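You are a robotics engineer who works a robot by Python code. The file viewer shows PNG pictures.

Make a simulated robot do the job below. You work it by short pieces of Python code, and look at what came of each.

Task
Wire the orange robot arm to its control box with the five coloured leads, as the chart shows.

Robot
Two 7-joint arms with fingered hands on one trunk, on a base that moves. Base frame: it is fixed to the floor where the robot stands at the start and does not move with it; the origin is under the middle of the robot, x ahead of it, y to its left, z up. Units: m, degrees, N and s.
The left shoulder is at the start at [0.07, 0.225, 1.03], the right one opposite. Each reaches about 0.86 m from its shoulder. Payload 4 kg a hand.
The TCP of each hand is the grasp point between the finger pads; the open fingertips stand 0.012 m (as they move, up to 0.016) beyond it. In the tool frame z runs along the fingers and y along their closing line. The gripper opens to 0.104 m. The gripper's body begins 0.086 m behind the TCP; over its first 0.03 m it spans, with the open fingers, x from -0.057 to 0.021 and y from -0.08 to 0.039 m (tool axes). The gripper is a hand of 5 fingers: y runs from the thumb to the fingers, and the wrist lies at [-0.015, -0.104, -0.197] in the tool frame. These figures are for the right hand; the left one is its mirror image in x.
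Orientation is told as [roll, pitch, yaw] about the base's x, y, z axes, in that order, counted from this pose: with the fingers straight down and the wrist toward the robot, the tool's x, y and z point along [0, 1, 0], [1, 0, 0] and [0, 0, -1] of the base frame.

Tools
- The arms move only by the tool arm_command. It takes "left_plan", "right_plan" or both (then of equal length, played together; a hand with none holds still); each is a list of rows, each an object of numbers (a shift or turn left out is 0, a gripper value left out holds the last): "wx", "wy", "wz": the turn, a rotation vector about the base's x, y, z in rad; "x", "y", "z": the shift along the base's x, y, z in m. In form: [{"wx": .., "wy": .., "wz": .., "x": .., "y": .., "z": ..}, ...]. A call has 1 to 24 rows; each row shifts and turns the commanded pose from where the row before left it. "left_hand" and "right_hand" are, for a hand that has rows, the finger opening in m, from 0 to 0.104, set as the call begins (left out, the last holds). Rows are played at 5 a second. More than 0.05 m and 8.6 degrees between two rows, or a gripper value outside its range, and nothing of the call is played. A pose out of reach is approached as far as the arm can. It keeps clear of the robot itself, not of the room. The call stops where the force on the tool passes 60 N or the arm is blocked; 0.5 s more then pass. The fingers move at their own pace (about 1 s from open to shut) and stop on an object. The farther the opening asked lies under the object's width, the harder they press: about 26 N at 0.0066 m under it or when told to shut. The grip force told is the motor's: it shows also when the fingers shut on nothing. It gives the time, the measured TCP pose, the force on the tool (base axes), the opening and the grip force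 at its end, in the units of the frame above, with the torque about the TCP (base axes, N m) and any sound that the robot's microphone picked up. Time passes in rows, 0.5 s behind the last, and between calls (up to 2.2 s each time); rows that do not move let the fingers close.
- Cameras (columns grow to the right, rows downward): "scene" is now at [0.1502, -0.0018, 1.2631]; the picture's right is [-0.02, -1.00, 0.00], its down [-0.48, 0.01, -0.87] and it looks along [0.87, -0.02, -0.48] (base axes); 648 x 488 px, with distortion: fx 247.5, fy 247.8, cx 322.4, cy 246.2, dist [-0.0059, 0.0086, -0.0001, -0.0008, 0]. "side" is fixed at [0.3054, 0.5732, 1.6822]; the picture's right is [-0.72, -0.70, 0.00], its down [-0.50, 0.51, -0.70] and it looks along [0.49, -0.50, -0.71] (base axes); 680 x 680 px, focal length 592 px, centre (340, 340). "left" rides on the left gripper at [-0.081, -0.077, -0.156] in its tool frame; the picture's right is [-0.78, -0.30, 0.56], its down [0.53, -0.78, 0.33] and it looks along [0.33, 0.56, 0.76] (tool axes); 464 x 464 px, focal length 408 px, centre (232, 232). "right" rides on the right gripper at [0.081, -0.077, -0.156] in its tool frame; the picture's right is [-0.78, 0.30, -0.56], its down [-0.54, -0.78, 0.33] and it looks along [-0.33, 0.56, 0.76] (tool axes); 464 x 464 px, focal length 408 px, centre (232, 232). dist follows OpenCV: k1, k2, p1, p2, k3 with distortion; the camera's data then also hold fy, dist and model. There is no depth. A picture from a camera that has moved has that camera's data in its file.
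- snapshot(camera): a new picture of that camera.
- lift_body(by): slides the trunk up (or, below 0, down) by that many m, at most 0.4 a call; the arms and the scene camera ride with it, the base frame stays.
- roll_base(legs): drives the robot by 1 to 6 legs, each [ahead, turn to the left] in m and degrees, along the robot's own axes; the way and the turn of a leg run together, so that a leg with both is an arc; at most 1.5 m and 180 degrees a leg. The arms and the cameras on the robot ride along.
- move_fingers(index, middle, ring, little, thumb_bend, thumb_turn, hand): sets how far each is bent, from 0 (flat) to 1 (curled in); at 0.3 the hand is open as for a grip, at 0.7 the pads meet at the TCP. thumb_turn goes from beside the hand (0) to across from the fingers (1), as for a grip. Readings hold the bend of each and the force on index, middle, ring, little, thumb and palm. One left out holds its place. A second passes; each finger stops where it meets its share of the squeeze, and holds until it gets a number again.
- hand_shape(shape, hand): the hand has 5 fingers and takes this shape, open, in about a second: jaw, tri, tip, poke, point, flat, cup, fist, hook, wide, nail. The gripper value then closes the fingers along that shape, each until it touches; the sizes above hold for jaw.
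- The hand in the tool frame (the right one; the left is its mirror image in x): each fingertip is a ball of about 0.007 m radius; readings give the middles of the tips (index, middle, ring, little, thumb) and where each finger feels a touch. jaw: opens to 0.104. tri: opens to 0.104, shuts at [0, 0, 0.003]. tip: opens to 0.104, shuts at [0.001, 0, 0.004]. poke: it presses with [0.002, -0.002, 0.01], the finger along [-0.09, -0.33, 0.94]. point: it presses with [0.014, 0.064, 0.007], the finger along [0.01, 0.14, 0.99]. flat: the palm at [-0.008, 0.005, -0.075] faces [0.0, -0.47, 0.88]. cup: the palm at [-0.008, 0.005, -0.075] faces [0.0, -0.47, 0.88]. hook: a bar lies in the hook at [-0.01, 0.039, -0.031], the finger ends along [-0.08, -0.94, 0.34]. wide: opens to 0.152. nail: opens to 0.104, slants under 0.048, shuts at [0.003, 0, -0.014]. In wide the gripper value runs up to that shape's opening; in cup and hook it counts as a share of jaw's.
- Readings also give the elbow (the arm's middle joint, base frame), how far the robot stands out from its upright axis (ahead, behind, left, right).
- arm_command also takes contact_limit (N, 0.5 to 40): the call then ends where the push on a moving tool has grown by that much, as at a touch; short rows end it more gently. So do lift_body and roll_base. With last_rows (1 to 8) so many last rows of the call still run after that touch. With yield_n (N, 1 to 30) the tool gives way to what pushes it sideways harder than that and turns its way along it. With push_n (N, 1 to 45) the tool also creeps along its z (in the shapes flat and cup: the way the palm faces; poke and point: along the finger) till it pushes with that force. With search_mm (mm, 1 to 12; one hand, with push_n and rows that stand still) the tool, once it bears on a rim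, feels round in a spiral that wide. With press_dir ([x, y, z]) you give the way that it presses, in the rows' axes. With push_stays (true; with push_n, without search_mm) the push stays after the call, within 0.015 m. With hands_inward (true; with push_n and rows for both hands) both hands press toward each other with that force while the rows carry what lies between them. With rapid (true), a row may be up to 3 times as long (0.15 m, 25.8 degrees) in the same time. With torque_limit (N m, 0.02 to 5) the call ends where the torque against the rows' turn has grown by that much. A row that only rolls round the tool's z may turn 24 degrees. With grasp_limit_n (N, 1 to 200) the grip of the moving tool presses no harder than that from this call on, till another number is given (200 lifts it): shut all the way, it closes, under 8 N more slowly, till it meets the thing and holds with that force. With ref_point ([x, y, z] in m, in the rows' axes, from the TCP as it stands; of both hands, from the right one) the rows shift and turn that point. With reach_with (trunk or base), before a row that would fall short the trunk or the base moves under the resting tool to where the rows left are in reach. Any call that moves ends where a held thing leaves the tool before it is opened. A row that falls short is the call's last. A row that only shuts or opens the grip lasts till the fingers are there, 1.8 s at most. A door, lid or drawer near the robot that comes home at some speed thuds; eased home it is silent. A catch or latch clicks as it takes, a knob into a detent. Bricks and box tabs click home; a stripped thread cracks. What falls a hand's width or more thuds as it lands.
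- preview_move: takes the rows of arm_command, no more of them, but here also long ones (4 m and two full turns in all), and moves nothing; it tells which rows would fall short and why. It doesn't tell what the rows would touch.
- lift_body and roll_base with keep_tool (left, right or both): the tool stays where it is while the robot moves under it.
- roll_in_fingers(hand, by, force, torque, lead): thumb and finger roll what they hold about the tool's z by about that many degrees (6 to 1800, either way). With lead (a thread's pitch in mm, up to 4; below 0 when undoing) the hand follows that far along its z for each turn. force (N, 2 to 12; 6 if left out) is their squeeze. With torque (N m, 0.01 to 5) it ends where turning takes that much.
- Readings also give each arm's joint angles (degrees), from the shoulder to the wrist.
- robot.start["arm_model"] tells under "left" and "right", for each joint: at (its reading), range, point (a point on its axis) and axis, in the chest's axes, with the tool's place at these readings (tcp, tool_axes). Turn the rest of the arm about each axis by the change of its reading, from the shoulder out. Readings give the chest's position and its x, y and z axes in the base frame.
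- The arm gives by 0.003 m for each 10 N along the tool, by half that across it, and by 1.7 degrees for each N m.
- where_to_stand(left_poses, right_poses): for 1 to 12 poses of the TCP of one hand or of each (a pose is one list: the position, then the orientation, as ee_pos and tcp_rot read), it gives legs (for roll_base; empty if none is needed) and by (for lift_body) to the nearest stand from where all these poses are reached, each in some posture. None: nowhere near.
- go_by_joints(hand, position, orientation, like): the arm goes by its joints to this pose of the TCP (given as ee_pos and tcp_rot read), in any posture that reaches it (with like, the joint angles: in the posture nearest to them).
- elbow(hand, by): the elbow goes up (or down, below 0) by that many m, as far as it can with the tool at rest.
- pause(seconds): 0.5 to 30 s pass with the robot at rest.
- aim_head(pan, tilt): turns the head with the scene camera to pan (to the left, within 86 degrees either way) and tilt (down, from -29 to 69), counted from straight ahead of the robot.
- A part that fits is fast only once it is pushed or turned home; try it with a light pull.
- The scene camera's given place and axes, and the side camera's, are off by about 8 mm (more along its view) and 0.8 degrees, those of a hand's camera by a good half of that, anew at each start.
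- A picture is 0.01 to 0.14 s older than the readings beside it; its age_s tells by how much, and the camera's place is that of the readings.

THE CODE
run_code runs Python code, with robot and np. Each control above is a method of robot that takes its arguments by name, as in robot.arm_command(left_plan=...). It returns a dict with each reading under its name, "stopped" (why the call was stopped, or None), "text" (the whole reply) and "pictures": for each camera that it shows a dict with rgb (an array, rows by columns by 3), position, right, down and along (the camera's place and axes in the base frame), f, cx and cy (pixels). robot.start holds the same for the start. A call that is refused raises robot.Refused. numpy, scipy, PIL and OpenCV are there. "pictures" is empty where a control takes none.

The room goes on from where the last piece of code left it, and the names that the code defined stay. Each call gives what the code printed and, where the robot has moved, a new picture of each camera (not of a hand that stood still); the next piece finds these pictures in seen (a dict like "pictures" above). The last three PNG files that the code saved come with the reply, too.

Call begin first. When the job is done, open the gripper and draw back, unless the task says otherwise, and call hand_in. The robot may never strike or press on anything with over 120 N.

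Request:
begin()

```text
The code runs in /workdir/runs/start0.
time: 0.0
left_ee_pos: [0.5054, 0.2474, 0.9754]
left_tcp_rot: [0.0, 0.0, 0.1]
left_wrist_force: [1.1, 0.3, 0.0]
left_torque: [-0.01, 0.01, -0.03]
left_opening: 0.1036
left_grip_force: 0.1
left_shape: jaw
left_bend: [0.3, 0.3, 0.3, 0.3, 0.3, 0.97]
left_finger forces: [0.1, 0.1, 0.1, 0.0, 0.0, 0.0]
left_fingertips: [[-0.0057, 0.0575, 0.003], [0.0109, 0.0596, 0.0036], [0.0281, 0.0598, 0.0], [0.0433, 0.0571, -0.0187], [-0.0003, -0.06, 0.0022]]
left_joint angles: [65.3, 43.7, -27.7, 118.5, 56.9, -115.2, 43.6]
left_elbow: [0.2987, 0.4478, 0.9429]
right_ee_pos: [0.48, -0.1688, 1.0064]
right_tcp_rot: [0.1, 0.0, -0.1]
right_wrist_force: [0.3, -0.1, 0.3]
right_torque: [-0.01, -0.02, -0.01]
right_opening: 0.1037
right_grip_force: 0.1
right_shape: jaw
right_bend: [0.3, 0.3, 0.3, 0.3, 0.3, 0.97]
right_finger forces: [0.1, 0.0, 0.0, 0.1, 0.0, 0.0]
right_fingertips: [[0.0055, 0.0577, 0.003], [-0.011, 0.0589, 0.0035], [-0.0283, 0.0597, -0.0003], [-0.0425, 0.0569, -0.0189], [0.0004, -0.0594, 0.0026]]
right_joint angles: [83.4, 40.1, -46.1, 120.4, 66.4, -115.2, 62.2]
right_elbow: [0.3339, -0.4275, 1.0131]
trunk travel left (down, up): [-0.525, 0.415]
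robot x, y, heading: [-0.0017, 0.0027, 0.1]
stands out: [0.582, 0.27, 0.526, 0.504]
chest position: [0.0005, 0.0012, 1.0295]
chest axes: [[1.0, 0.0, -0.0002], [0.0, 1.0, 0.0], [0.0002, 0.0, 1.0]]
head pan, tilt: [-1.1, 29.0]
at 0 s; pictures: scene, right, left, side
```

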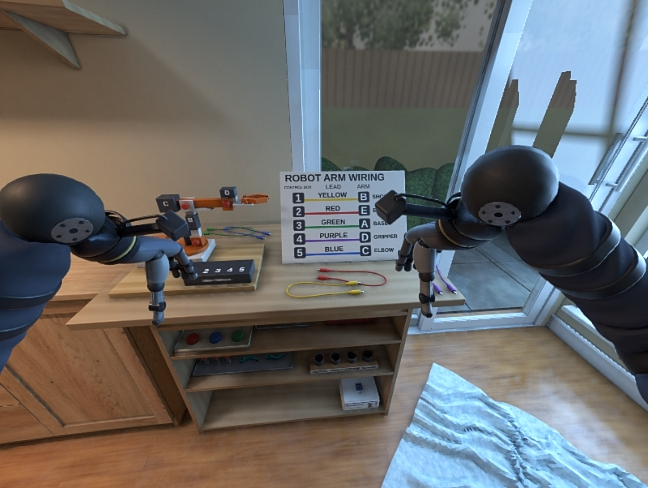

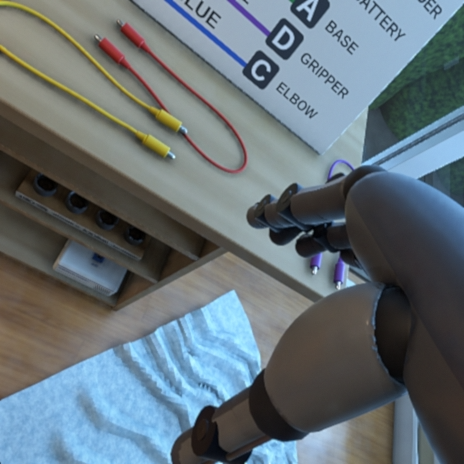

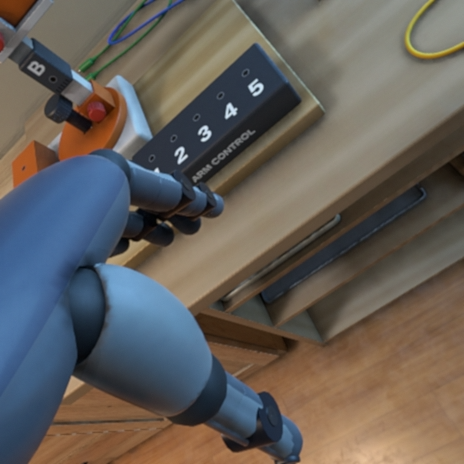

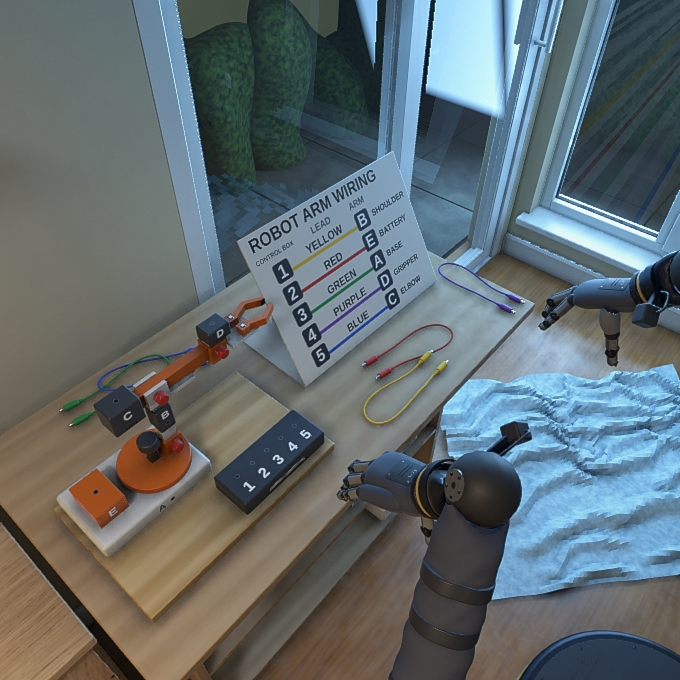

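```python
import cv2, json, time
from PIL import Image
print(robot.start.keys())
print(robot.start['pictures'].keys())
for k,p in robot.start['pictures'].items():
    print(k, {a:(b if a!='rgb' else b.shape) for a,b in p.items()})
print(json.dumps(robot.start['arm_model'], default=lambda o: np.asarray(o).tolist()))
def crop(p, x0,y0,x1,y1, s, name):
    im = p['rgb'][y0:y1, x0:x1]
    im = cv2.resize(np.asarray(im), None, fx=s, fy=s, interpolation=cv2.INTER_CUBIC)
    Image.fromarray(im).save(name)
P=robot.start['pictures']
crop(P['side'],30,280,350,620,3,'a.png')
crop(P['side'],230,140,550,440,3,'b.png')
crop(P['scene'],120,160,480,330,3,'c.png')
```

```text
dict_keys(['stopped', 'text', 'time', 'left_ee_pos', 'left_tcp_rot', 'left_wrist_force', 'left_torque', 'left_opening', 'left_grip_force', 'left_shape', 'left_bend', 'left_finger forces', 'left_fingertips', 'left_joint angles', 'left_elbow', 'right_ee_pos', 'right_tcp_rot', 'right_wrist_force', 'right_torque', 'right_opening', 'right_grip_force', 'right_shape', 'right_bend', 'right_finger forces', 'right_fingertips', 'right_joint angles', 'right_elbow', 'trunk travel left (down, up)', 'robot x, y, heading', 'stands out', 'chest position', 'chest axes', 'head pan, tilt', 'pictures', 'arm_model'])
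dict_keys(['scene', 'right', 'left', 'side'])
scene {'position': array([ 0.1502, -0.0018,  1.2631]), 'right': array([-0.0184, -0.9998,  0.    ]), 'down': array([-0.4846,  0.0089, -0.8747]), 'along': array([ 0.8745, -0.0161, -0.4847]), 'f': 247.5, 'cx': 322.4, 'cy': 246.2, 'fy': 247.8, 'dist': array([-0.0059,  0.0086, -0.0001, -0.0008,  0.    ]), 'model': 'radial', 'age_s': 0.027, 'rgb': (488, 648, 3)}
right {'position': array([ 0.4015, -0.0877,  1.1603]), 'right': array([ 0.2967, -0.7765,  0.5559]), 'down': array([-0.7769, -0.5348, -0.3325]), 'along': array([ 0.5554, -0.3332, -0.7619]), 'f': 408.4, 'cx': 232.0, 'cy': 232.0, 'age_s': 0.025, 'rgb': (464, 464, 3)}
left {'position': array([0.4282, 0.1656, 1.1289]), 'right': array([-0.2946, -0.7758, -0.558 ]), 'down': array([-0.7773,  0.5342, -0.3324]), 'along': array([ 0.556 ,  0.3359, -0.7604]), 'f': 408.4, 'cx': 232.0, 'cy': 232.0, 'age_s': 0.013, 'rgb': (464, 464, 3)}
side {'position': array([0.3054, 0.5732, 1.6822]), 'right': array([-0.7168, -0.6972,  0.    ]), 'down': array([-0.4974,  0.5114, -0.7008]), 'along': array([ 0.4886, -0.5024, -0.7134]), 'f': 592.3, 'cx': 340.0, 'cy': 340.0, 'age_s': 0.071, 'rgb': (680, 680, 3)}
{"left": {"at": [65.35, 43.66, -27.69, 118.47, 56.94, -115.16, 43.64], "range": [[-66.0, 170.0], [-23.0, 147.0], [-147.0, 147.0], [2.0, 144.0], [-164.0, 164.0], [-115.0, 115.0], [-172.0, 172.0]], "point": [[0.0698, 0.155, 0.0001], [0.0698, 0.225, 0.0001], [0.1349, 0.2933, -0.0298], [0.3, 0.4461, -0.086], [0.3444, 0.3931, -0.0122], [0.4008, 0.2614, 0.1425], [0.4339, 0.2614, 0.0986]], "axis": [[0.0, -1.0, 0.0], [0.417, 0.0, 0.9089], [-0.6575, -0.6904, 0.3016], [0.3619, -0.6405, -0.6773], [-0.2675, 0.6247, -0.7337], [-0.5511, -0.7237, -0.4153], [-0.6017, -0.0002, 0.7987]], "slides": [false, false, false,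 false, false, false, false], "tcp": [0.5052, 0.2464, -0.0548], "tool_axes": [[-0.0002, 1.0, 0.0001], [1.0, 0.0002, -0.0001], [-0.0001, 0.0001, -1.0]]}, "right": {"at": [83.41, 40.11, -46.06, 120.38, 66.39, -115.17, 62.2], "range": [[-66.0, 170.0], [-23.0, 147.0], [-147.0, 147.0], [2.0, 144.0], [-164.0, 164.0], [-115.0, 115.0], [-172.0, 172.0]], "point": [[0.0698, -0.155, 0.0001], [0.0698, -0.225, 0.0001], [0.145, -0.2888, -0.0086], [0.3314, -0.4266, -0.0161], [0.3581, -0.3527, 0.0476], [0.3753, -0.1839, 0.1727], [0.4084, -0.1839, 0.1288]], "axis": [[0.0, -1.0, 0.0], [-0.1146, 0.0, -0.9934], [0.7598, -0.6442, -0.0877], [-0.3616, -0.5308, 0.7665], [0.082, 0.8009, 0.5932], [0.7061, -0.4667, 0.5325], [0.6017, -0.001, -0.7987]], "slides": [false, false, false, false, false, false, false], "tcp": [0.4798, -0.1691, -0.0246], "tool_axes": [[0.0009, 1.0, -0.0005], [1.0, -0.0009, -0.0001], [-0.0001, -0.0005, -1.0]]}}
at 0 s; pictures: a.png, b.png, c.png
```

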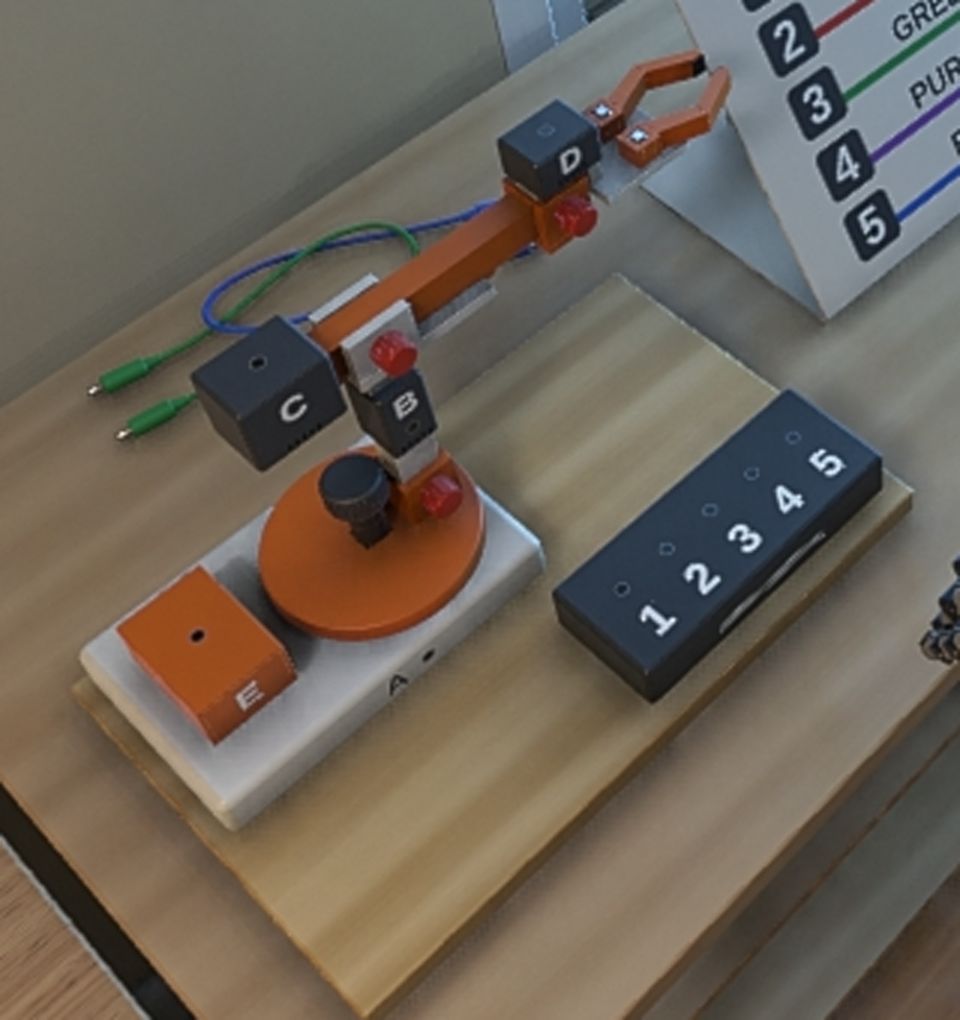

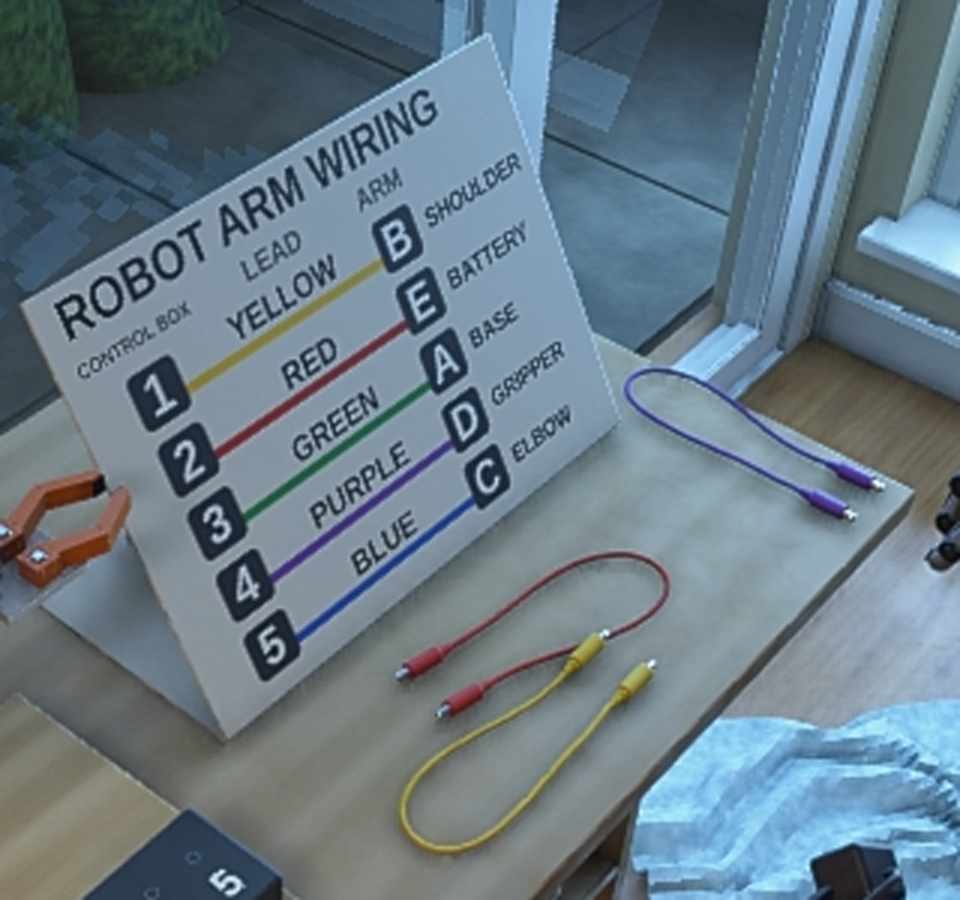

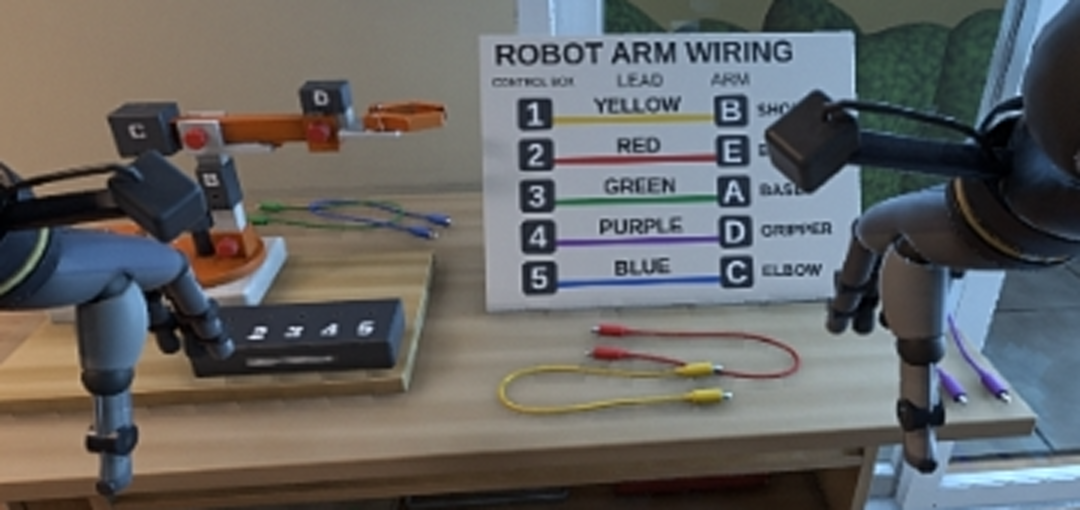

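```python
from scipy.spatial.transform import Rotation as Rot
from scipy.optimize import least_squares
np.set_printoptions(precision=4, suppress=True, linewidth=150)
R0=np.array([[0,1,0],[1,0,0],[0,0,-1.]]).T
def rpy2R(rpy): return Rot.from_euler('xyz',rpy,degrees=True).as_matrix()@R0
def R2rpy(R): return Rot.from_matrix(R@R0.T).as_euler('xyz',degrees=True)
def camR(p): return np.array([p['right'],p['down'],p['along']]).T
def K(p): return np.array([[p['f'],0,p['cx']],[0,p.get('fy',p['f']),p['cy']],[0,0,1.]])
def ray(p,uv):
    if 'dist' in p:
        n=cv2.undistortPoints(np.array([[uv]],float),K(p),np.array(p['dist'],float))[0,0]
    else: n=np.array([(uv[0]-p['cx'])/p['f'],(uv[1]-p['cy'])/p.get('fy',p['f'])])
    d=camR(p)@np.array([n[0],n[1],1.]); return np.array(p['position'],float), d/np.linalg.norm(d)
def proj(p,X):
    X=np.atleast_2d(np.asarray(X,float))
    c=(X-np.array(p['position']))@camR(p)
    uv,_=cv2.projectPoints(c,np.zeros(3),np.zeros(3),K(p),np.array(p.get('dist',np.zeros(5)),float))
    return uv[:,0,:].squeeze()
def onz(p,uv,z):
    o,d=ray(p,uv); return o+d*(z-o[2])/d[2]
def tri(obs):
    A=np.zeros((3,3));b=np.zeros(3)
    for p,uv in obs:
        o,d=ray(p,uv);M=np.eye(3)-np.outer(d,d);A+=M;b+=M@o
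    X=np.linalg.solve(A,b)
    return X,[np.round(proj(p,X)-np.array(uv),1).tolist() for p,uv in obs]
S=P['side'];C=P['scene']
def sa(u,v): return (30+u/3-1/3,280+v/3-1/3)
def sb(u,v): return (230+u/3-1/3,140+v/3-1/3)
def sc(u,v): return (120+u/3-1/3,160+v/3-1/3)
print('yellow tip near',tri([(S,sb(653,663)),(C,sc(731,396)),(P['right'],(173,156))]))
print('yellow tip far',tri([(S,sb(606,634)),(C,sc(720,369)),(P['right'],(186,131))]))
print('red tip far',tri([(S,sb(398,676)),(C,sc(590,329)),(P['right'],(119,23))]))
print('purple',tri([(S,sb(884,486)),(C,sc(1008,400)),(P['right'],(338,287))]))
print('num5',tri([(S,sa(826,463)),(C,sc(365,328)),(P['left'],(256,88))]))
print('num2',tri([(S,sa(701,577)),(C,sc(258,332)),(P['left'],(181,155))]))
print('B',tri([(S,sa(405,405)),(C,sc(211,179)),(P['left'],(36,68))]))
print('C',tri([(S,sa(293,409)),(C,sc(138,131))]))
print('D',tri([(S,sa(569,160)),(C,sc(321,97))]))
print('chart corner',tri([(S,sb(226,738)),(C,sc(487,311))]))
print('chart top',tri([(S,sb(20,303)),(C,sc(480,36))]))
print('table corner',tri([(S,sb(913,492)),(C,sc(1035,418))]))
print('green',tri([(S,sa(120,436)),(C,sc(245,222))]))
```

```text
yellow tip near (array([ 0.7005, -0.1375,  0.8127]), [[0.1, 4.3], [3.3, -1.0], [-1.1, -6.2]])
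yellow tip far (array([ 0.7384, -0.1343,  0.8158]), [[-0.3, 4.0], [3.7, -1.0], [-2.6, -6.4]])
red tip far (array([ 0.8114, -0.0078,  0.8155]), [[-0.7, 5.0], [4.1, -1.0], [-3.4, -8.1]])
purple (array([ 0.6835, -0.3951,  0.8167]), [[1.4, 3.1], [4.1, -0.7], [-3.0, -8.3]])
num5 (array([0.7388, 0.2078, 0.8732]), [[1.0, 6.2], [3.2, -2.4], [-4.2, 0.6]])
num2 (array([0.7313, 0.3038, 0.8749]), [[1.0, 7.3], [3.5, -2.4], [-3.8, -0.4]])
B (array([0.8557, 0.377 , 0.9774]), [[-0.0, 6.9], [3.0, -2.5], [-1.9, 1.1]])
C (array([0.8459, 0.4297, 1.0324]), [[-0.2, 7.8], [2.5, -2.8]])
D (array([0.8626, 0.2575, 1.0587]), [[-0.6, 5.9], [1.8, -2.4]])
chart corner (array([0.8452, 0.1124, 0.8251]), [[-0.2, 6.0], [2.0, -2.8]])
chart top (array([0.9906, 0.119 , 1.0883]), [[-1.1, 5.1], [1.5, -2.2]])
table corner (array([ 0.6722, -0.41  ,  0.8086]), [[-1.0, 3.0], [1.7, -1.8]])
green (array([1.0707, 0.4656, 0.8286]), [[-0.1, 7.8], [2.2, -2.7]])
at 0 s; pictures: none, as the robot has not moved
```

```python
def show(r,h):
    print(' ',h,'stop',r['stopped'],'open',r[h+'_opening'],'gf',r[h+'_grip_force'],r[h+'_shape'],'bend',r[h+'_bend'],'ff',r[h+'_finger forces'])
    print('   tips',r[h+'_fingertips'])
imgs=[]
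for sh in ['tri','tip','nail']:
    r=robot.hand_shape(shape=sh,hand='right'); print(sh); show(r,'right')
    for o in [0.03,0.012]:
        r=robot.arm_command(right_plan=[{}]*4,right_hand=o); show(r,'right')
    imgs.append(r['pictures']['right']['rgb'])
print(r['text'])
print(r['pictures'].keys())
Image.fromarray(np.hstack(imgs)).save('a.png')
```

```text
tri
  right stop None open 0.1024 gf 0.0 tri bend [0.31, 0.3, 0.92, 0.92, 0.3, 0.97] ff [0.0, 0.0, 0.0, 0.0, 0.0, 0.0]
   tips [[0.0074, 0.0575, 0.0026], [-0.0098, 0.0592, 0.0043], [-0.0252, -0.0078, -0.0502], [-0.0361, -0.0097, -0.0556], [0.0004, -0.0594, 0.0026]]
  right stop None open 0.0287 gf 0.1 tri bend [0.58, 0.59, 0.95, 0.96, 0.59, 1.0] ff [0.1, 0.1, 0.1, 0.0, 0.0, 0.0]
   tips [[0.01, 0.0216, 0.0046], [-0.0087, 0.0217, 0.0044], [-0.0255, -0.0067, -0.0547], [-0.0359, -0.0081, -0.0616], [-0.0005, -0.0219, 0.0028]]
  right stop None open 0.0133 gf 0.0 tri bend [0.65, 0.66, 0.95, 0.96, 0.65, 1.0] ff [0.0, 0.0, 0.0, 0.1, 0.0, 0.0]
   tips [[0.0087, 0.0134, 0.0044], [-0.009, 0.0131, 0.0043], [-0.0255, -0.0067, -0.0547], [-0.0359, -0.0081, -0.0616], [-0.0001, -0.0136, 0.0021]]
Traceback (most recent call last):
  File "code3", line 10, in <module>
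    imgs.append(r['pictures']['right']['rgb'])
                ~~~~~~~~~~~~~^^^^^^^^^
KeyError: 'right'
at 4 s; pictures: scene, right, side
```

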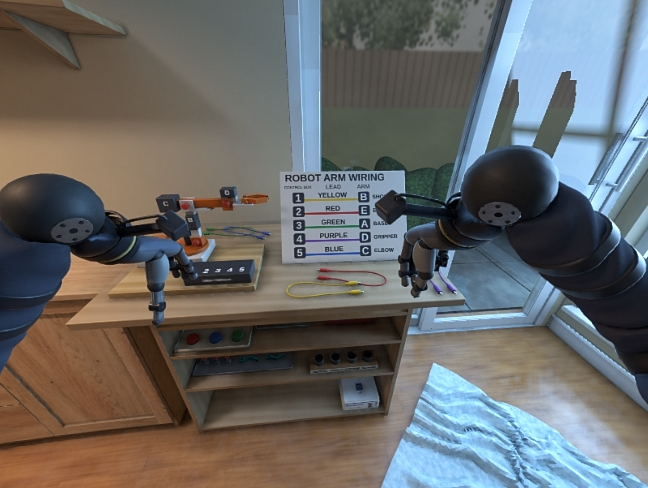

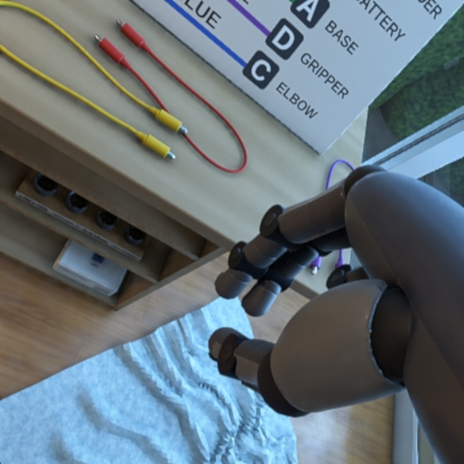

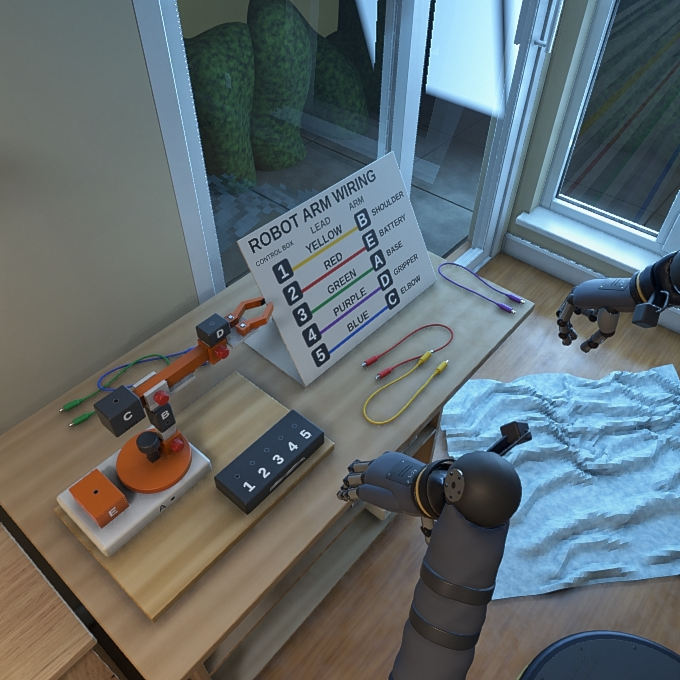

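```python
print(r['pictures'].keys()); print(r['text'])
def snap(c):
    r=robot.snapshot(camera=c); p=r['pictures'][c]; p['r']={k:v for k,v in r.items() if k not in('pictures','text')}; return p
imgs=[]
for sh in ['tip','nail']:
    r=robot.hand_shape(shape=sh,hand='right'); print(sh); show(r,'right')
    for o in [0.03,0.012]:
        r=robot.arm_command(right_plan=[{}]*4,right_hand=o); show(r,'right')
    p=snap('right'); imgs.append(p['rgb'])
print(p['r'].keys())
Image.fromarray(np.hstack(imgs)).save('a.png')
```

```text
dict_keys([])
time: 4.5
left_ee_pos: [0.5054, 0.2474, 0.9754]
left_tcp_rot: [0.0, 0.0, 0.1]
left_wrist_force: [-0.2, -0.9, -0.1]
left_mean force: [-0.05, -0.02, 0.0]
left_torque: [0.0, -0.01, 0.0]
left_opening: 0.1036
left_grip_force: 0.1
left_shape: jaw
left_bend: [0.3, 0.3, 0.3, 0.3, 0.3, 0.97]
left_finger forces: [0.0, 0.1, 0.0, 0.1, 0.1, 0.0]
left_fingertips: [[-0.0057, 0.0575, 0.003], [0.0109, 0.0596, 0.0036], [0.0281, 0.0598, 0.0], [0.0433, 0.0571, -0.0187], [-0.0003, -0.06, 0.0022]]
left_joint angles: [65.3, 43.7, -27.7, 118.5, 56.9, -115.2, 43.6]
left_elbow: [0.2987, 0.4478, 0.9429]
right_ee_pos: [0.48, -0.1688, 1.0064]
right_tcp_rot: [0.1, 0.0, -0.1]
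right_wrist_force: [-0.5, 0.8, -0.1]
right_mean force: [0.04, -0.14, -0.18]
right_torque: [-0.02, 0.0, -0.01]
right_opening: 0.0133
right_grip_force: 0.0
right_shape: tri
right_bend: [0.65, 0.66, 0.95, 0.96, 0.65, 1.0]
right_finger forces: [0.0, 0.0, 0.0, 0.1, 0.0, 0.0]
right_fingertips: [[0.0087, 0.0134, 0.0044], [-0.009, 0.0131, 0.0043], [-0.0255, -0.0067, -0.0547], [-0.0359, -0.0081, -0.0616], [-0.0001, -0.0136, 0.0021]]
right_joint angles: [83.4, 40.1, -46.1, 120.4, 66.4, -115.2, 62.2]
right_elbow: [0.3339, -0.4275, 1.0131]
right joints allow a turn about the tool's z of: [140.0, -210.0]
trunk travel left (down, up): [-0.525, 0.415]
robot x, y, heading: [-0.0017, 0.0027, 0.1]
stands out: [0.582, 0.27, 0.526, 0.504]
chest position: [0.0005, 0.0012, 1.0295]
chest axes: [[1.0, 0.0, -0.0002], [0.0, 1.0, 0.0], [0.0002, 0.0, 1.0]]
head pan, tilt: [-1.1, 29.0]
tip
  right stop None open 0.0983 gf 0.0 tip bend [0.31, 0.92, 0.95, 0.96, 0.33, 0.98] ff [0.1, 0.0, 0.0, 0.0, 0.0, 0.0]
   tips [[0.0011, 0.0571, 0.003], [-0.01, -0.0042, -0.0462], [-0.0255, -0.0067, -0.0547], [-0.0359, -0.0081, -0.0616], [-0.0007, -0.0589, 0.0032]]
  right stop None open 0.0285 gf 0.0 tip bend [0.58, 0.93, 0.95, 0.96, 0.6, 1.0] ff [0.1, 0.0, 0.0, 0.0, 0.0, 0.0]
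   tips [[0.0006, 0.0219, 0.004], [-0.0093, -0.0041, -0.0467], [-0.0255, -0.0067, -0.0547], [-0.0368, -0.0085, -0.061], [0.0006, -0.0228, 0.0034]]
  right stop None open 0.0124 gf 0.2 tip bend [0.65, 0.93, 0.95, 0.96, 0.65, 1.0] ff [0.0, 0.0, 0.0, 0.1, 0.0, 0.1]
   tips [[0.0012, 0.0136, 0.0043], [-0.0093, -0.0041, -0.0467], [-0.0255, -0.0067, -0.0547], [-0.0366, -0.0079, -0.0627], [-0.0004, -0.0149, 0.0031]]
nail
  right stop None open 0.1004 gf 0.1 nail bend [0.31, 0.93, 0.95, 0.96, 0.3, 0.97] ff [0.0, 0.0, 0.0, 0.1, 0.1, 0.1]
   tips [[0.0002, 0.0564, 0.0028], [-0.0093, -0.0041, -0.0467], [-0.0255, -0.0067, -0.0547], [-0.0366, -0.0079, -0.0627], [0.0005, -0.0576, 0.0016]]
  right stop None open 0.0291 gf 0.1 nail bend [0.7, 0.93, 0.95, 0.96, 0.5, 1.0] ff [0.0, 0.0, 0.0, 0.1, 0.1, 0.0]
   tips [[0.0018, 0.022, -0.0128], [-0.0093, -0.0041, -0.0467], [-0.0255, -0.0067, -0.0547], [-0.0368, -0.0084, -0.0607], [0.0019, -0.0218, -0.0151]]
  right stop None open 0.0113 gf 0.2 nail bend [0.73, 0.93, 0.95, 0.96, 0.5, 1.0] ff [0.0, 0.0, 0.0, 0.0, 0.0, 0.0]
   tips [[0.0026, 0.0126, -0.0131], [-0.0093, -0.0041, -0.0467], [-0.0255, -0.0067, -0.0547], [-0.036, -0.0087, -0.0608], [0.0028, -0.0143, -0.0157]]
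dict_keys(['stopped', 'taken'])
at 14 s; pictures: scene, side, a.png
```

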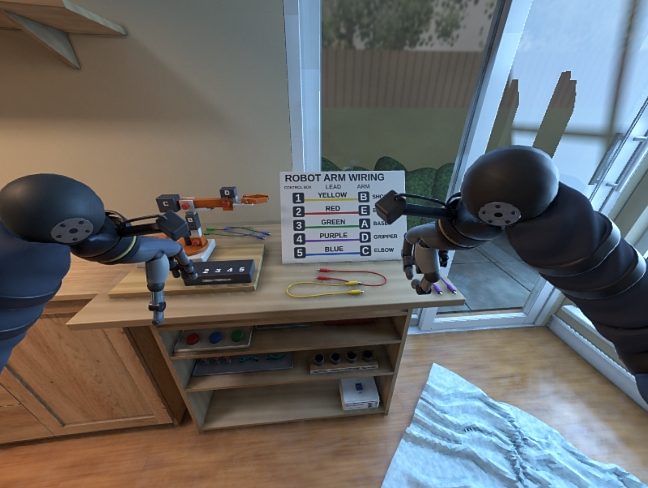

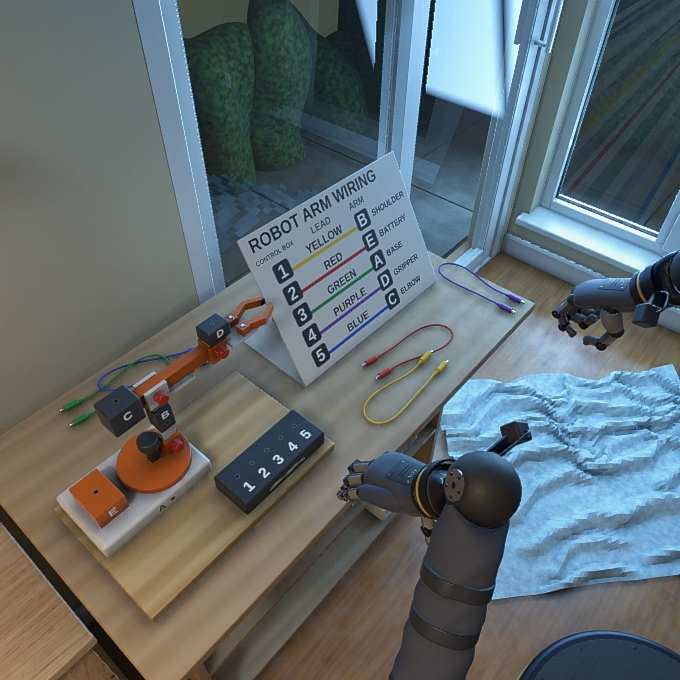

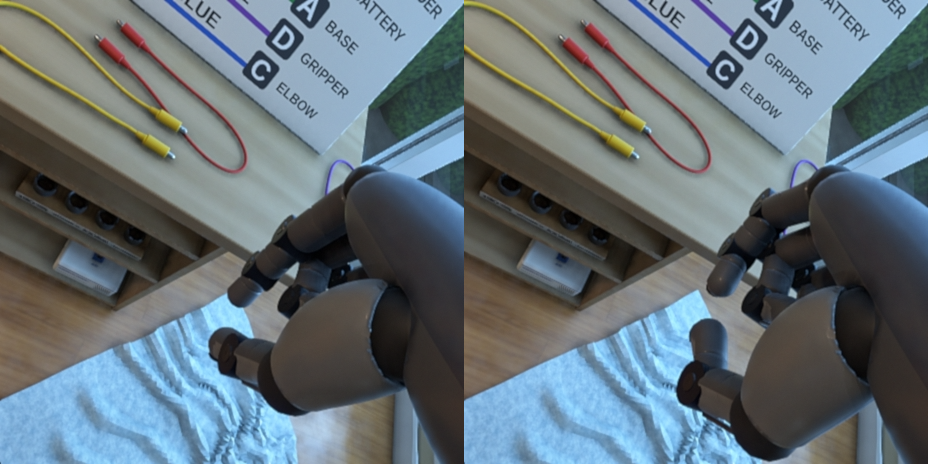

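```python
lib = r'''
import numpy as np, cv2, json, time, pickle
from PIL import Image
from scipy.spatial.transform import Rotation as Rot
from scipy.optimize import least_squares
AM=robot.start['arm_model']
ST={}
def upd(r):
    for k,v in r.items():
        if k not in('pictures',): ST[k]=v
    return r
def unit(v):
    v=np.asarray(v,float); return v/np.linalg.norm(v)
def rv(v): return Rot.from_rotvec(np.asarray(v,float)).as_matrix()
def rax(a,deg): return rv(unit(a)*np.radians(deg))
def logR(R): return Rot.from_matrix(R).as_rotvec()
def pose(h): return np.array(ST[h+'_ee_pos'],float), rpy2R(ST[h+'_tcp_rot'])
def chest(): return np.array(ST['chest position'],float), np.array(ST['chest axes'],float).T
_A={h:dict(at=np.array(AM[h]['at']),pt=np.array(AM[h]['point']),ax=np.array([unit(a) for a in AM[h]['axis']]),rg=np.array(AM[h]['range']),tcp=np.array(AM[h]['tcp']),R=Rot.from_matrix(np.array(AM[h]['tool_axes']).T).as_matrix()) for h in('left','right')}
def _rod(a,t):
    Kk=np.array([[0,-a[2],a[1]],[a[2],0,-a[0]],[-a[1],a[0],0]]); return np.eye(3)+np.sin(t)*Kk+(1-np.cos(t))*Kk@Kk
def fk(h,q,ch=None,full=False):
    A=_A[h]; cp,cR=ch if ch is not None else chest()
    R=cR.copy();t=cp.copy();pts=[];axs=[]
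    for i in range(7):
        pts.append(R@A['pt'][i]+t);axs.append(R@A['ax'][i])
        Ri=_rod(A['ax'][i],np.radians(q[i]-A['at'][i])); t=t+R@(A['pt'][i]-Ri@A['pt'][i]); R=R@Ri
    p=R@A['tcp']+t; Rt=R@A['R']
    return (p,Rt,np.array(pts),np.array(axs)) if full else (p,Rt)
def ik(h,p,R,q0,ch=None,margin=4,it=80):
    A=_A[h];lo=A['rg'][:,0]+margin;hi=A['rg'][:,1]-margin
    q=np.clip(np.array(q0,float),lo,hi); 
    for k in range(it):
        pp,RR,pts,axs=fk(h,q,ch,True)
        e=np.r_[p-pp,0.25*logR(R@RR.T)]
        if np.linalg.norm(e)<2e-4: break
        J=np.vstack([np.cross(axs,pp-pts).T,0.25*axs.T])
        n=np.linalg.norm(e)
        if n>0.1: e=e*0.1/n
        w=np.ones(7)
        for _ in range(3):
            Jw=J*w
            dq=np.degrees(Jw.T@np.linalg.solve(Jw@Jw.T+2e-4*np.eye(6),e))
            bad=((q<=lo+1e-6)&(dq<0))|((q>=hi-1e-6)&(dq>0))
            if not bad.any(): break
            w[bad]=0
        q=np.clip(q+dq,lo,hi)
    pp,RR=fk(h,q,ch)
    return q,np.linalg.norm(p-pp)+0.25*np.linalg.norm(logR(R@RR.T))
def rows_to(p0,Ra,p1,Rb,step=0.03,astep=7.0,n=None):
    dv=logR(Rb@Ra.T); dp=np.asarray(p1,float)-p0
    if n is None: n=int(max(1,np.ceil(np.linalg.norm(dp)/step),np.ceil(np.degrees(np.linalg.norm(dv))/astep)))
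    return [dict(x=float(dp[0]/n),y=float(dp[1]/n),z=float(dp[2]/n),wx=float(dv[0]/n),wy=float(dv[1]/n),wz=float(dv[2]/n)) for _ in range(n)]
def cmd(h,rows,grip=None,**kw):
    a={h+'_plan':rows}
    if grip is not None: a[h+'_hand']=float(grip)
    a.update(kw)
    return upd(robot.arm_command(**a))
def brief(h):
    s=f"{h} pos {ST[h+'_ee_pos']} rot {ST[h+'_tcp_rot']} F {ST[h+'_wrist_force']} open {ST[h+'_opening']} gf {ST[h+'_grip_force']} q {ST[h+'_joint angles']} stop {ST['stopped']}"
    for l in ST['text'].split('\n'):
        if 'sound' in l or 'heard' in l or 'click' in l or 'thud' in l: s+=' | '+l
    print(s)
def move(h,p=None,R=None,step=0.03,astep=7.0,grip=None,quiet=False,**kw):
    p0,Ra=pose(h)
    p=p0 if p is None else np.asarray(p,float); R=Ra if R is None else R
    rows=rows_to(p0,Ra,p,R,step,astep)
    for i in range(0,len(rows),24):
        r=cmd(h,rows[i:i+24],grip,**kw)
        if r['stopped']: break
    p1,Rb=pose(h); ep=np.linalg.norm(p1-p); ea=np.degrees(np.linalg.norm(logR(Rb@R.T)))
    if not quiet or r['stopped'] or ep>0.004 or ea>2:
        brief(h); print('   err mm %.1f deg %.1f'%(ep*1000,ea))
    return (not r['stopped']) and ep<0.006 and ea<3
def prev(h,p,R,p0=None):
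    pa,Ra=pose(h); r=robot.preview_move(**{h+'_plan':rows_to(pa,Ra,p,R,n=8)}); return r['text']
SHOTS=[]
def snap(c):
    r=robot.snapshot(camera=c); p=dict(r['pictures'][c]); p['cam']=c; p['st']=dict(ST); p['id']=len(SHOTS); SHOTS.append(p); return p
'''
open('lib1.py','w').write(lib); exec(lib)
upd(robot.pause(seconds=0.5))
for h in('left','right'): print(fk(h,ST[h+'_joint angles'])[0],pose(h)[0])
for uv in [(433,362),(380,487),(470,380),(600,440)]: print('cloth',onz(C,uv,0))
for uv in [(67,323),(465,300),(203,432),(388,412)]: print('table',onz(C,uv,0.81),onz(C,uv,0))
for uv in [(534,303),(200,665),(0,503),(0,432),(430,258)]: print('table side',onz(S,uv,0.805))
for uv in [(0,527),(95,640),(0,660)]: print('cab',onz(S,uv,0.85))
print(prev('left',[0.6,0.25,1.1],rpy2R([0,-20,0])))
```

```text
[0.5055 0.248  0.9742] [0.5054 0.2474 0.9754]
[ 0.4801 -0.1679  1.0045] [ 0.48   -0.1688  1.0064]
cloth [ 1.0533 -0.6513  0.    ]
cloth [ 0.5294 -0.2296  0.    ]
cloth [ 0.9435 -0.8048  0.    ]
cloth [ 0.6746 -1.2173  0.    ]
table [0.5972 0.6057 0.81  ] [1.3962 1.6916 0.    ]
table [ 0.6593 -0.3989  0.81  ] [ 1.5694 -1.1089  0.    ]
table [0.3571 0.1857 0.81  ] [0.727  0.5209 0.    ]
table [ 0.3808 -0.1185  0.81  ] [ 0.793  -0.3273  0.    ]
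table side [ 0.6786 -0.4259  0.805 ]
table side [0.6131 0.5277 0.805 ]
table side [1.0441 0.6105 0.805 ]
table side [1.1832 0.5489 0.805 ]
table side [ 0.9437 -0.3933  0.805 ]
cab [0.967 0.626 0.85 ]
cab [0.7207 0.6083 0.85  ]
cab [0.7865 0.7059 0.85  ]
every row is in reach
left fingertips at the last pose, as now bent (base frame): [[0.655, 0.243, 1.117], [0.657, 0.26, 1.116], [0.656, 0.277, 1.12], [0.647, 0.292, 1.137], [0.545, 0.249, 1.078]]
at 14 s; pictures: scene, side
```

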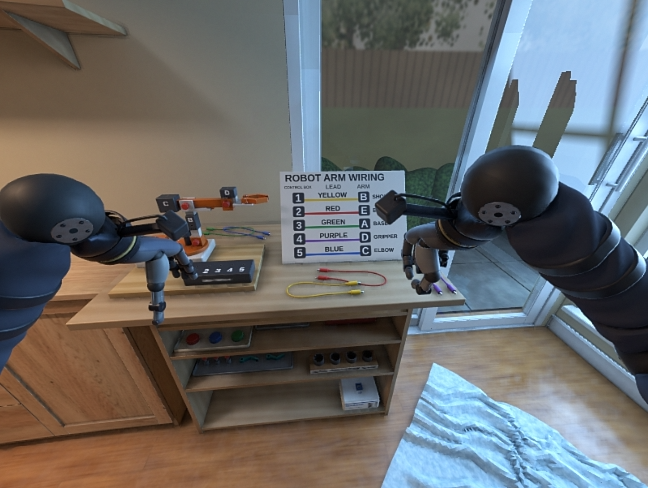

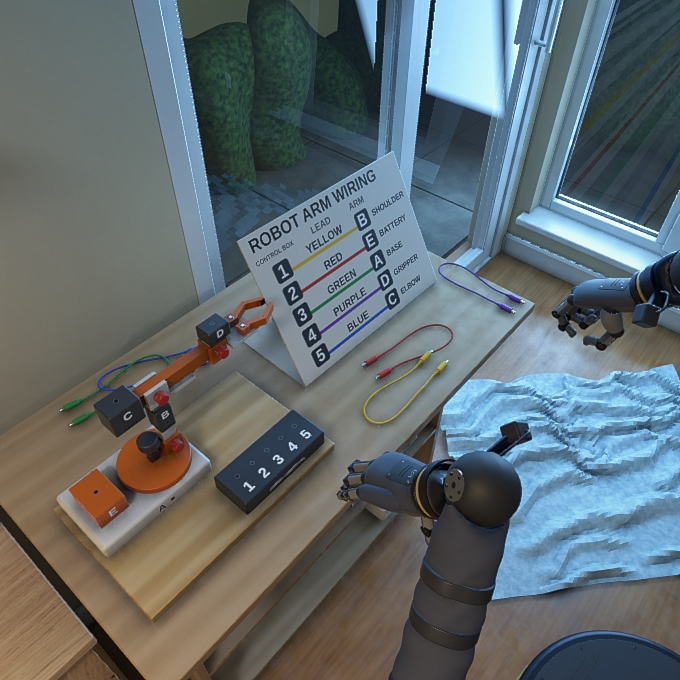

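```python
r=upd(robot.hand_shape(shape='tip',hand='left'))
r=upd(robot.hand_shape(shape='tip',hand='right'))
r=upd(robot.arm_command(left_plan=[{}]*3,right_plan=[{}]*3,left_hand=0.02,right_hand=0.02))
r=upd(robot.lift_body(by=0.15))
r=upd(robot.aim_head(pan=0,tilt=65))
print(r['text'])
for uv in [(497,597),(680,577),(445,380)]: print('cloth',onz(S,uv,0))
```

```text
time: 22.5
left_ee_pos: [0.5053, 0.2467, 1.1244]
left_tcp_rot: [0.0, 0.0, 0.1]
left_wrist_force: [-0.2, -0.8, -0.4]
left_torque: [0.01, -0.02, 0.0]
left_opening: 0.0204
left_grip_force: 0.0
left_shape: tip
left_bend: [0.62, 0.93, 0.95, 0.96, 0.62, 1.0]
left_finger forces: [0.0, 0.0, 0.0, 0.1, 0.0, 0.1]
left_fingertips: [[-0.0008, 0.016, 0.004], [0.0096, -0.0043, -0.047], [0.025, -0.0066, -0.0548], [0.0364, -0.008, -0.0611], [0.0002, -0.0182, 0.0031]]
left_joint angles: [65.0, 43.5, -27.5, 118.6, 56.7, -115.3, 43.6]
left_elbow: [0.3029, 0.4439, 1.0919]
right_ee_pos: [0.4806, -0.1689, 1.1552]
right_tcp_rot: [0.1, 0.0, 0.0]
right_wrist_force: [-0.3, -0.2, -0.4]
right_torque: [0.0, -0.01, -0.01]
right_opening: 0.0194
right_grip_force: 0.1
right_shape: tip
right_bend: [0.62, 0.93, 0.95, 0.96, 0.63, 1.0]
right_finger forces: [0.1, 0.0, 0.0, 0.1, 0.0, 0.1]
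right_fingertips: [[-0.0002, 0.0172, 0.0038], [-0.0093, -0.0041, -0.0467], [-0.0247, -0.0071, -0.0561], [-0.0361, -0.0072, -0.0619], [0.0002, -0.018, 0.0033]]
right_joint angles: [83.2, 40.1, -46.1, 120.5, 66.3, -115.1, 62.2]
right_elbow: [0.3322, -0.4297, 1.1627]
trunk travel left (down, up): [-0.675, 0.265]
robot x, y, heading: [-0.0017, 0.0027, 0.1]
stands out: [0.549, 0.27, 0.526, 0.505]
chest position: [0.0001, -0.0004, 1.1806]
chest axes: [[1.0, 0.0, -0.0001], [0.0, 1.0, 0.0], [0.0001, 0.0, 1.0]]
head pan, tilt: [0.0, 65.1]
cloth [ 0.4423 -0.1961  0.    ]
cloth [ 0.0991 -0.6083 -0.    ]
cloth [ 1.0306 -0.7347  0.    ]
at 22 s; pictures: scene, right, left, side
```

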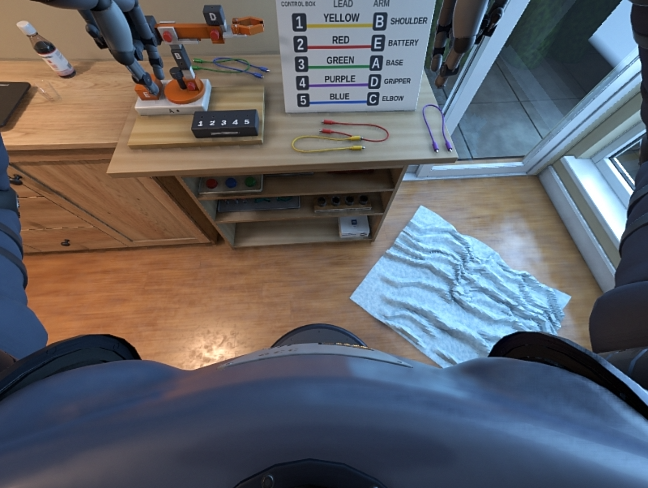

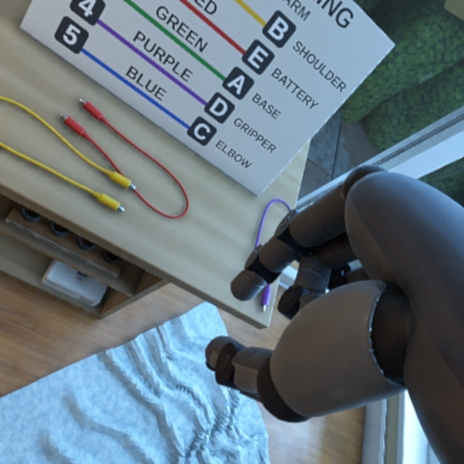

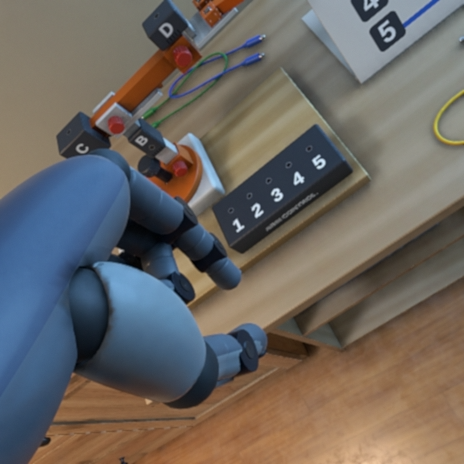

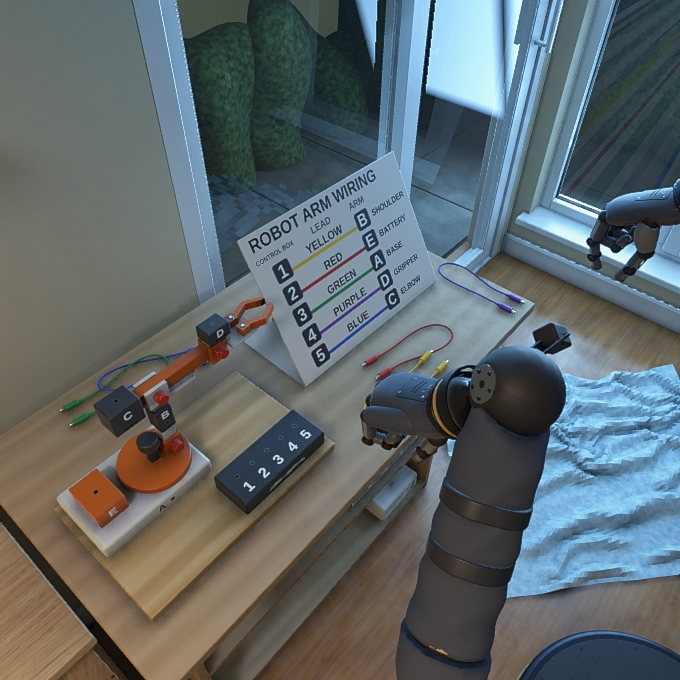

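```python
lib2=r'''
def mount_from(p,h):
    t=np.array(p['st'][h+'_ee_pos']);R=rpy2R(p['st'][h+'_tcp_rot'])
    return R.T@(np.array(p['position'])-t), Rot.from_matrix(R.T@camR(p)).as_matrix()
def look_pose(h,cp,target,roll):
    mt,mR=MN[h]; z=unit(np.asarray(target,float)-cp)
    x=np.cross(z,[0,0,1.]) if abs(z[2])<0.95 else np.cross(z,np.cross([0,-1.,0],z))*1.0
    if abs(z[2])>=0.95: x=np.array([0,-1.,0])-z*(z@[0,-1.,0])
    x=unit(x); y=np.cross(z,x)
    Rc=np.array([x,y,z]).T@rax([0,0,1],roll)
    R=Rc@mR.T
    return np.asarray(cp,float)-R@mt,R
def track(h,path,q0=None,ch=None,margin=2):
    # path: list of (p,R); follows it in small steps, gives joint rows and worst error
    q=np.array(ST[h+'_joint angles'] if q0 is None else q0,float); p0,Ra=fk(h,q,ch); Q=[];worst=0
    for p,R in path:
        dv=logR(R@Ra.T); n=int(max(1,np.linalg.norm(p-p0)/0.04,np.degrees(np.linalg.norm(dv))/10))
        for i in range(1,n+1):
            q,e=ik(h,p0+(p-p0)*i/n,rv(dv*i/n)@Ra,q,ch,margin=margin,it=25); Q.append(q); worst=max(worst,e)
        p0,Ra=p,R
    return np.array(Q),worst
'''
open('lib2.py','w').write(lib2); exec(lib2)
pl=snap('left');pr=snap('right');ps=snap('scene');pside=snap('side')
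MN={'left':mount_from(pl,'left'),'right':mount_from(pr,'right')}
print(MN)
for cp,tg in [([0.6,0.27,1.08],[0.76,0.27,0.875]),([0.62,0.38,1.15],[0.87,0.4,0.93])]:
  for roll in range(-180,180,30):
    p,R=look_pose('left',np.array(cp),tg,roll); Q,w=track('left',[(p,R)])
    print(roll,p,R2rpy(R).round(0),Q[-1].round(0),round(w,3))
```

```text
{'left': (array([-0.0811, -0.0768, -0.1558]), array([[-0.7757,  0.5361,  0.3331],
       [-0.2971, -0.7758,  0.5567],
       [ 0.5568,  0.3328,  0.761 ]])), 'right': (array([ 0.0817, -0.0777, -0.1547]), array([[-0.7756, -0.5338, -0.337 ],
       [ 0.2939, -0.7778,  0.5555],
       [-0.5586,  0.3318,  0.7602]]))}
-180 [0.744  0.271  0.9535] [  10.   66. -132.] [  78.   24.  -76.   61.   48.  -81. -103.] 0.0
-150 [0.7407 0.2531 0.9509] [-41.  71. 157.] [  79.   29.  -87.   74.   42.  -77. -117.] 0.0
-120 [0.7307 0.2396 0.9431] [-69.  57. 108.] [ 36.   1. -11.  85. -18. -79. 168.] 0.0
-90 [0.7167 0.2343 0.9322] [-71.  38.  82.] [ 29.   9. -12.  92.  -9. -69. 141.] 0.0
-60 [0.7025 0.2386 0.9211] [-64.  21.  61.] [ 26.  18. -12.  94.   8. -61. 110.] 0.0
-30 [0.6919 0.2512 0.9128] [-52.   7.  41.] [ 29.  28. -14.  91.  29. -56.  76.] 0.0
0 [0.6877 0.269  0.9096] [-36.  -2.  17.] [ 36.  34. -19.  82.  49. -58.  40.] 0.0
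30 [0.6911 0.2869 0.9122] [-18.  -4.  -8.] [ 48.  35. -26.  71.  60. -65.   6.] 0.0
60 [0.7011 0.3004 0.92  ] [ -1.   2. -32.] [ 60.  32. -35.  58.  62. -73. -24.] 0.0
90 [0.7151 0.3057 0.9309] [ 13.  15. -53.] [ 70.  27. -45.  48.  61. -79. -50.] 0.0
120 [0.7292 0.3014 0.9419] [ 22.  31. -74.] [ 76.  23. -55.  44.  57. -81. -71.] 0.0
150 [0.7398 0.2888 0.9502] [ 24.  50. -96.] [ 77.  22. -65.  50.  53. -82. -89.] 0.0
-180 [0.7845 0.3942 1.0526] [  36.   72. -103.] [  84.   31.  -71.   54.   46.  -74. -112.] 0.0
-150 [0.7832 0.3761 1.0494] [-65.  80. 138.] [  85.   38.  -83.   68.   40.  -69. -124.] 0.0
-120 [0.7759 0.362  1.0399] [-88.  58.  95.] [ 46.   6.   3.  78. -17. -69. 161.] 0.0
-90 [0.7647 0.3558 1.0266] [-84.  36.  79.] [ 38.  12.   2.  84.  -5. -59. 131.] 0.0
-60 [0.7525 0.3591 1.0131] [-74.  16.  63.] [ 35.  22.   0.  85.  15. -52.  98.] 0.0
-30 [0.7427 0.371  1.0029] [-59.  -2.  45.] [ 37.  32.  -4.  79.  39. -49.  62.] 0.0
0 [0.7378 0.3884 0.999 ] [-40. -12.  22.] [ 46.  38. -11.  68.  57. -54.  23.] 0.0
30 [0.7391 0.4065 1.0022] [-17. -14.  -3.] [ 59.  38. -19.  54.  64. -63. -11.] 0.0
60 [0.7464 0.4206 1.0117] [  5.  -7. -27.] [ 74.  35. -29.  39.  64. -70. -41.] 0.0
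90 [0.7576 0.4268 1.025 ] [ 22.   8. -47.] [ 85.  28. -40.  25.  60. -73. -68.] 0.0
120 [0.7698 0.4235 1.0385] [ 33.  28. -63.] [ 88.  25. -50.  25.  56. -74. -87.] 0.0
150 [0.7796 0.4116 1.0486] [ 40.  50. -79.] [  86.   27.  -61.   38.   52.  -75. -100.] 0.0
at 22 s; pictures: none, as the robot has not moved
```

```python
upd(robot.aim_head(pan=10,tilt=45))
V=[]
for cp,tg,roll in [([0.58,0.27,1.12],[0.76,0.31,0.875],0),([0.60,0.42,1.16],[0.85,0.46,0.90],20),([0.56,0.40,1.04],[0.85,0.44,0.90],10)]:
    p,R=look_pose('left',np.array(cp),tg,roll); print(p,R2rpy(R))
    move('left',p,R); upd(robot.pause(seconds=0.5))
    s=snap('left'); V.append(s); print(s['id'],mount_from(s,'left')[0])
for n,s in zip('abc',V): crop(s,0,0,464,464,2,n+'.png')
```

```text
[0.6629 0.2874 0.948 ] [-36.0619  -1.2455  29.8164]
left pos [0.6621, 0.289, 0.9489] rot [-36.1, -1.4, 29.7] F [0.1, -0.2, 0.0] open 0.0205 gf 0.0 q [35.9, 42.7, -23.1, 95.8, 39.7, -63.2, 65.0] stop None
   err mm 2.0 deg 0.2
4 [-0.0824 -0.0791 -0.1548]
[0.704  0.448  1.0014] [-24.3173 -10.4081   9.8968]
left pos [0.7064, 0.4465, 1.0015] rot [-24.4, -10.3, 9.8] F [0.0, -0.1, 0.2] open 0.0205 gf 0.0 q [54.1, 47.9, -22.1, 62.3, 68.8, -60.8, 7.0] stop None
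   err mm 2.8 deg 0.2
5 [-0.0806 -0.0797 -0.1549]
[0.7125 0.4263 0.9269] [-35.0243 -29.7106  18.3258]
left pos [0.7114, 0.4268, 0.9266] rot [-34.6, -30.0, 18.0] F [1.1, -0.1, 0.4] open 0.0205 gf 0.1 q [30.1, 44.0, -12.3, 70.3, 77.7, -27.6, -3.6] stop None
   err mm 1.3 deg 0.5
6 [-0.0816 -0.0772 -0.1545]
at 30 s; pictures: scene, left, side, a.png, b.png, c.png
```

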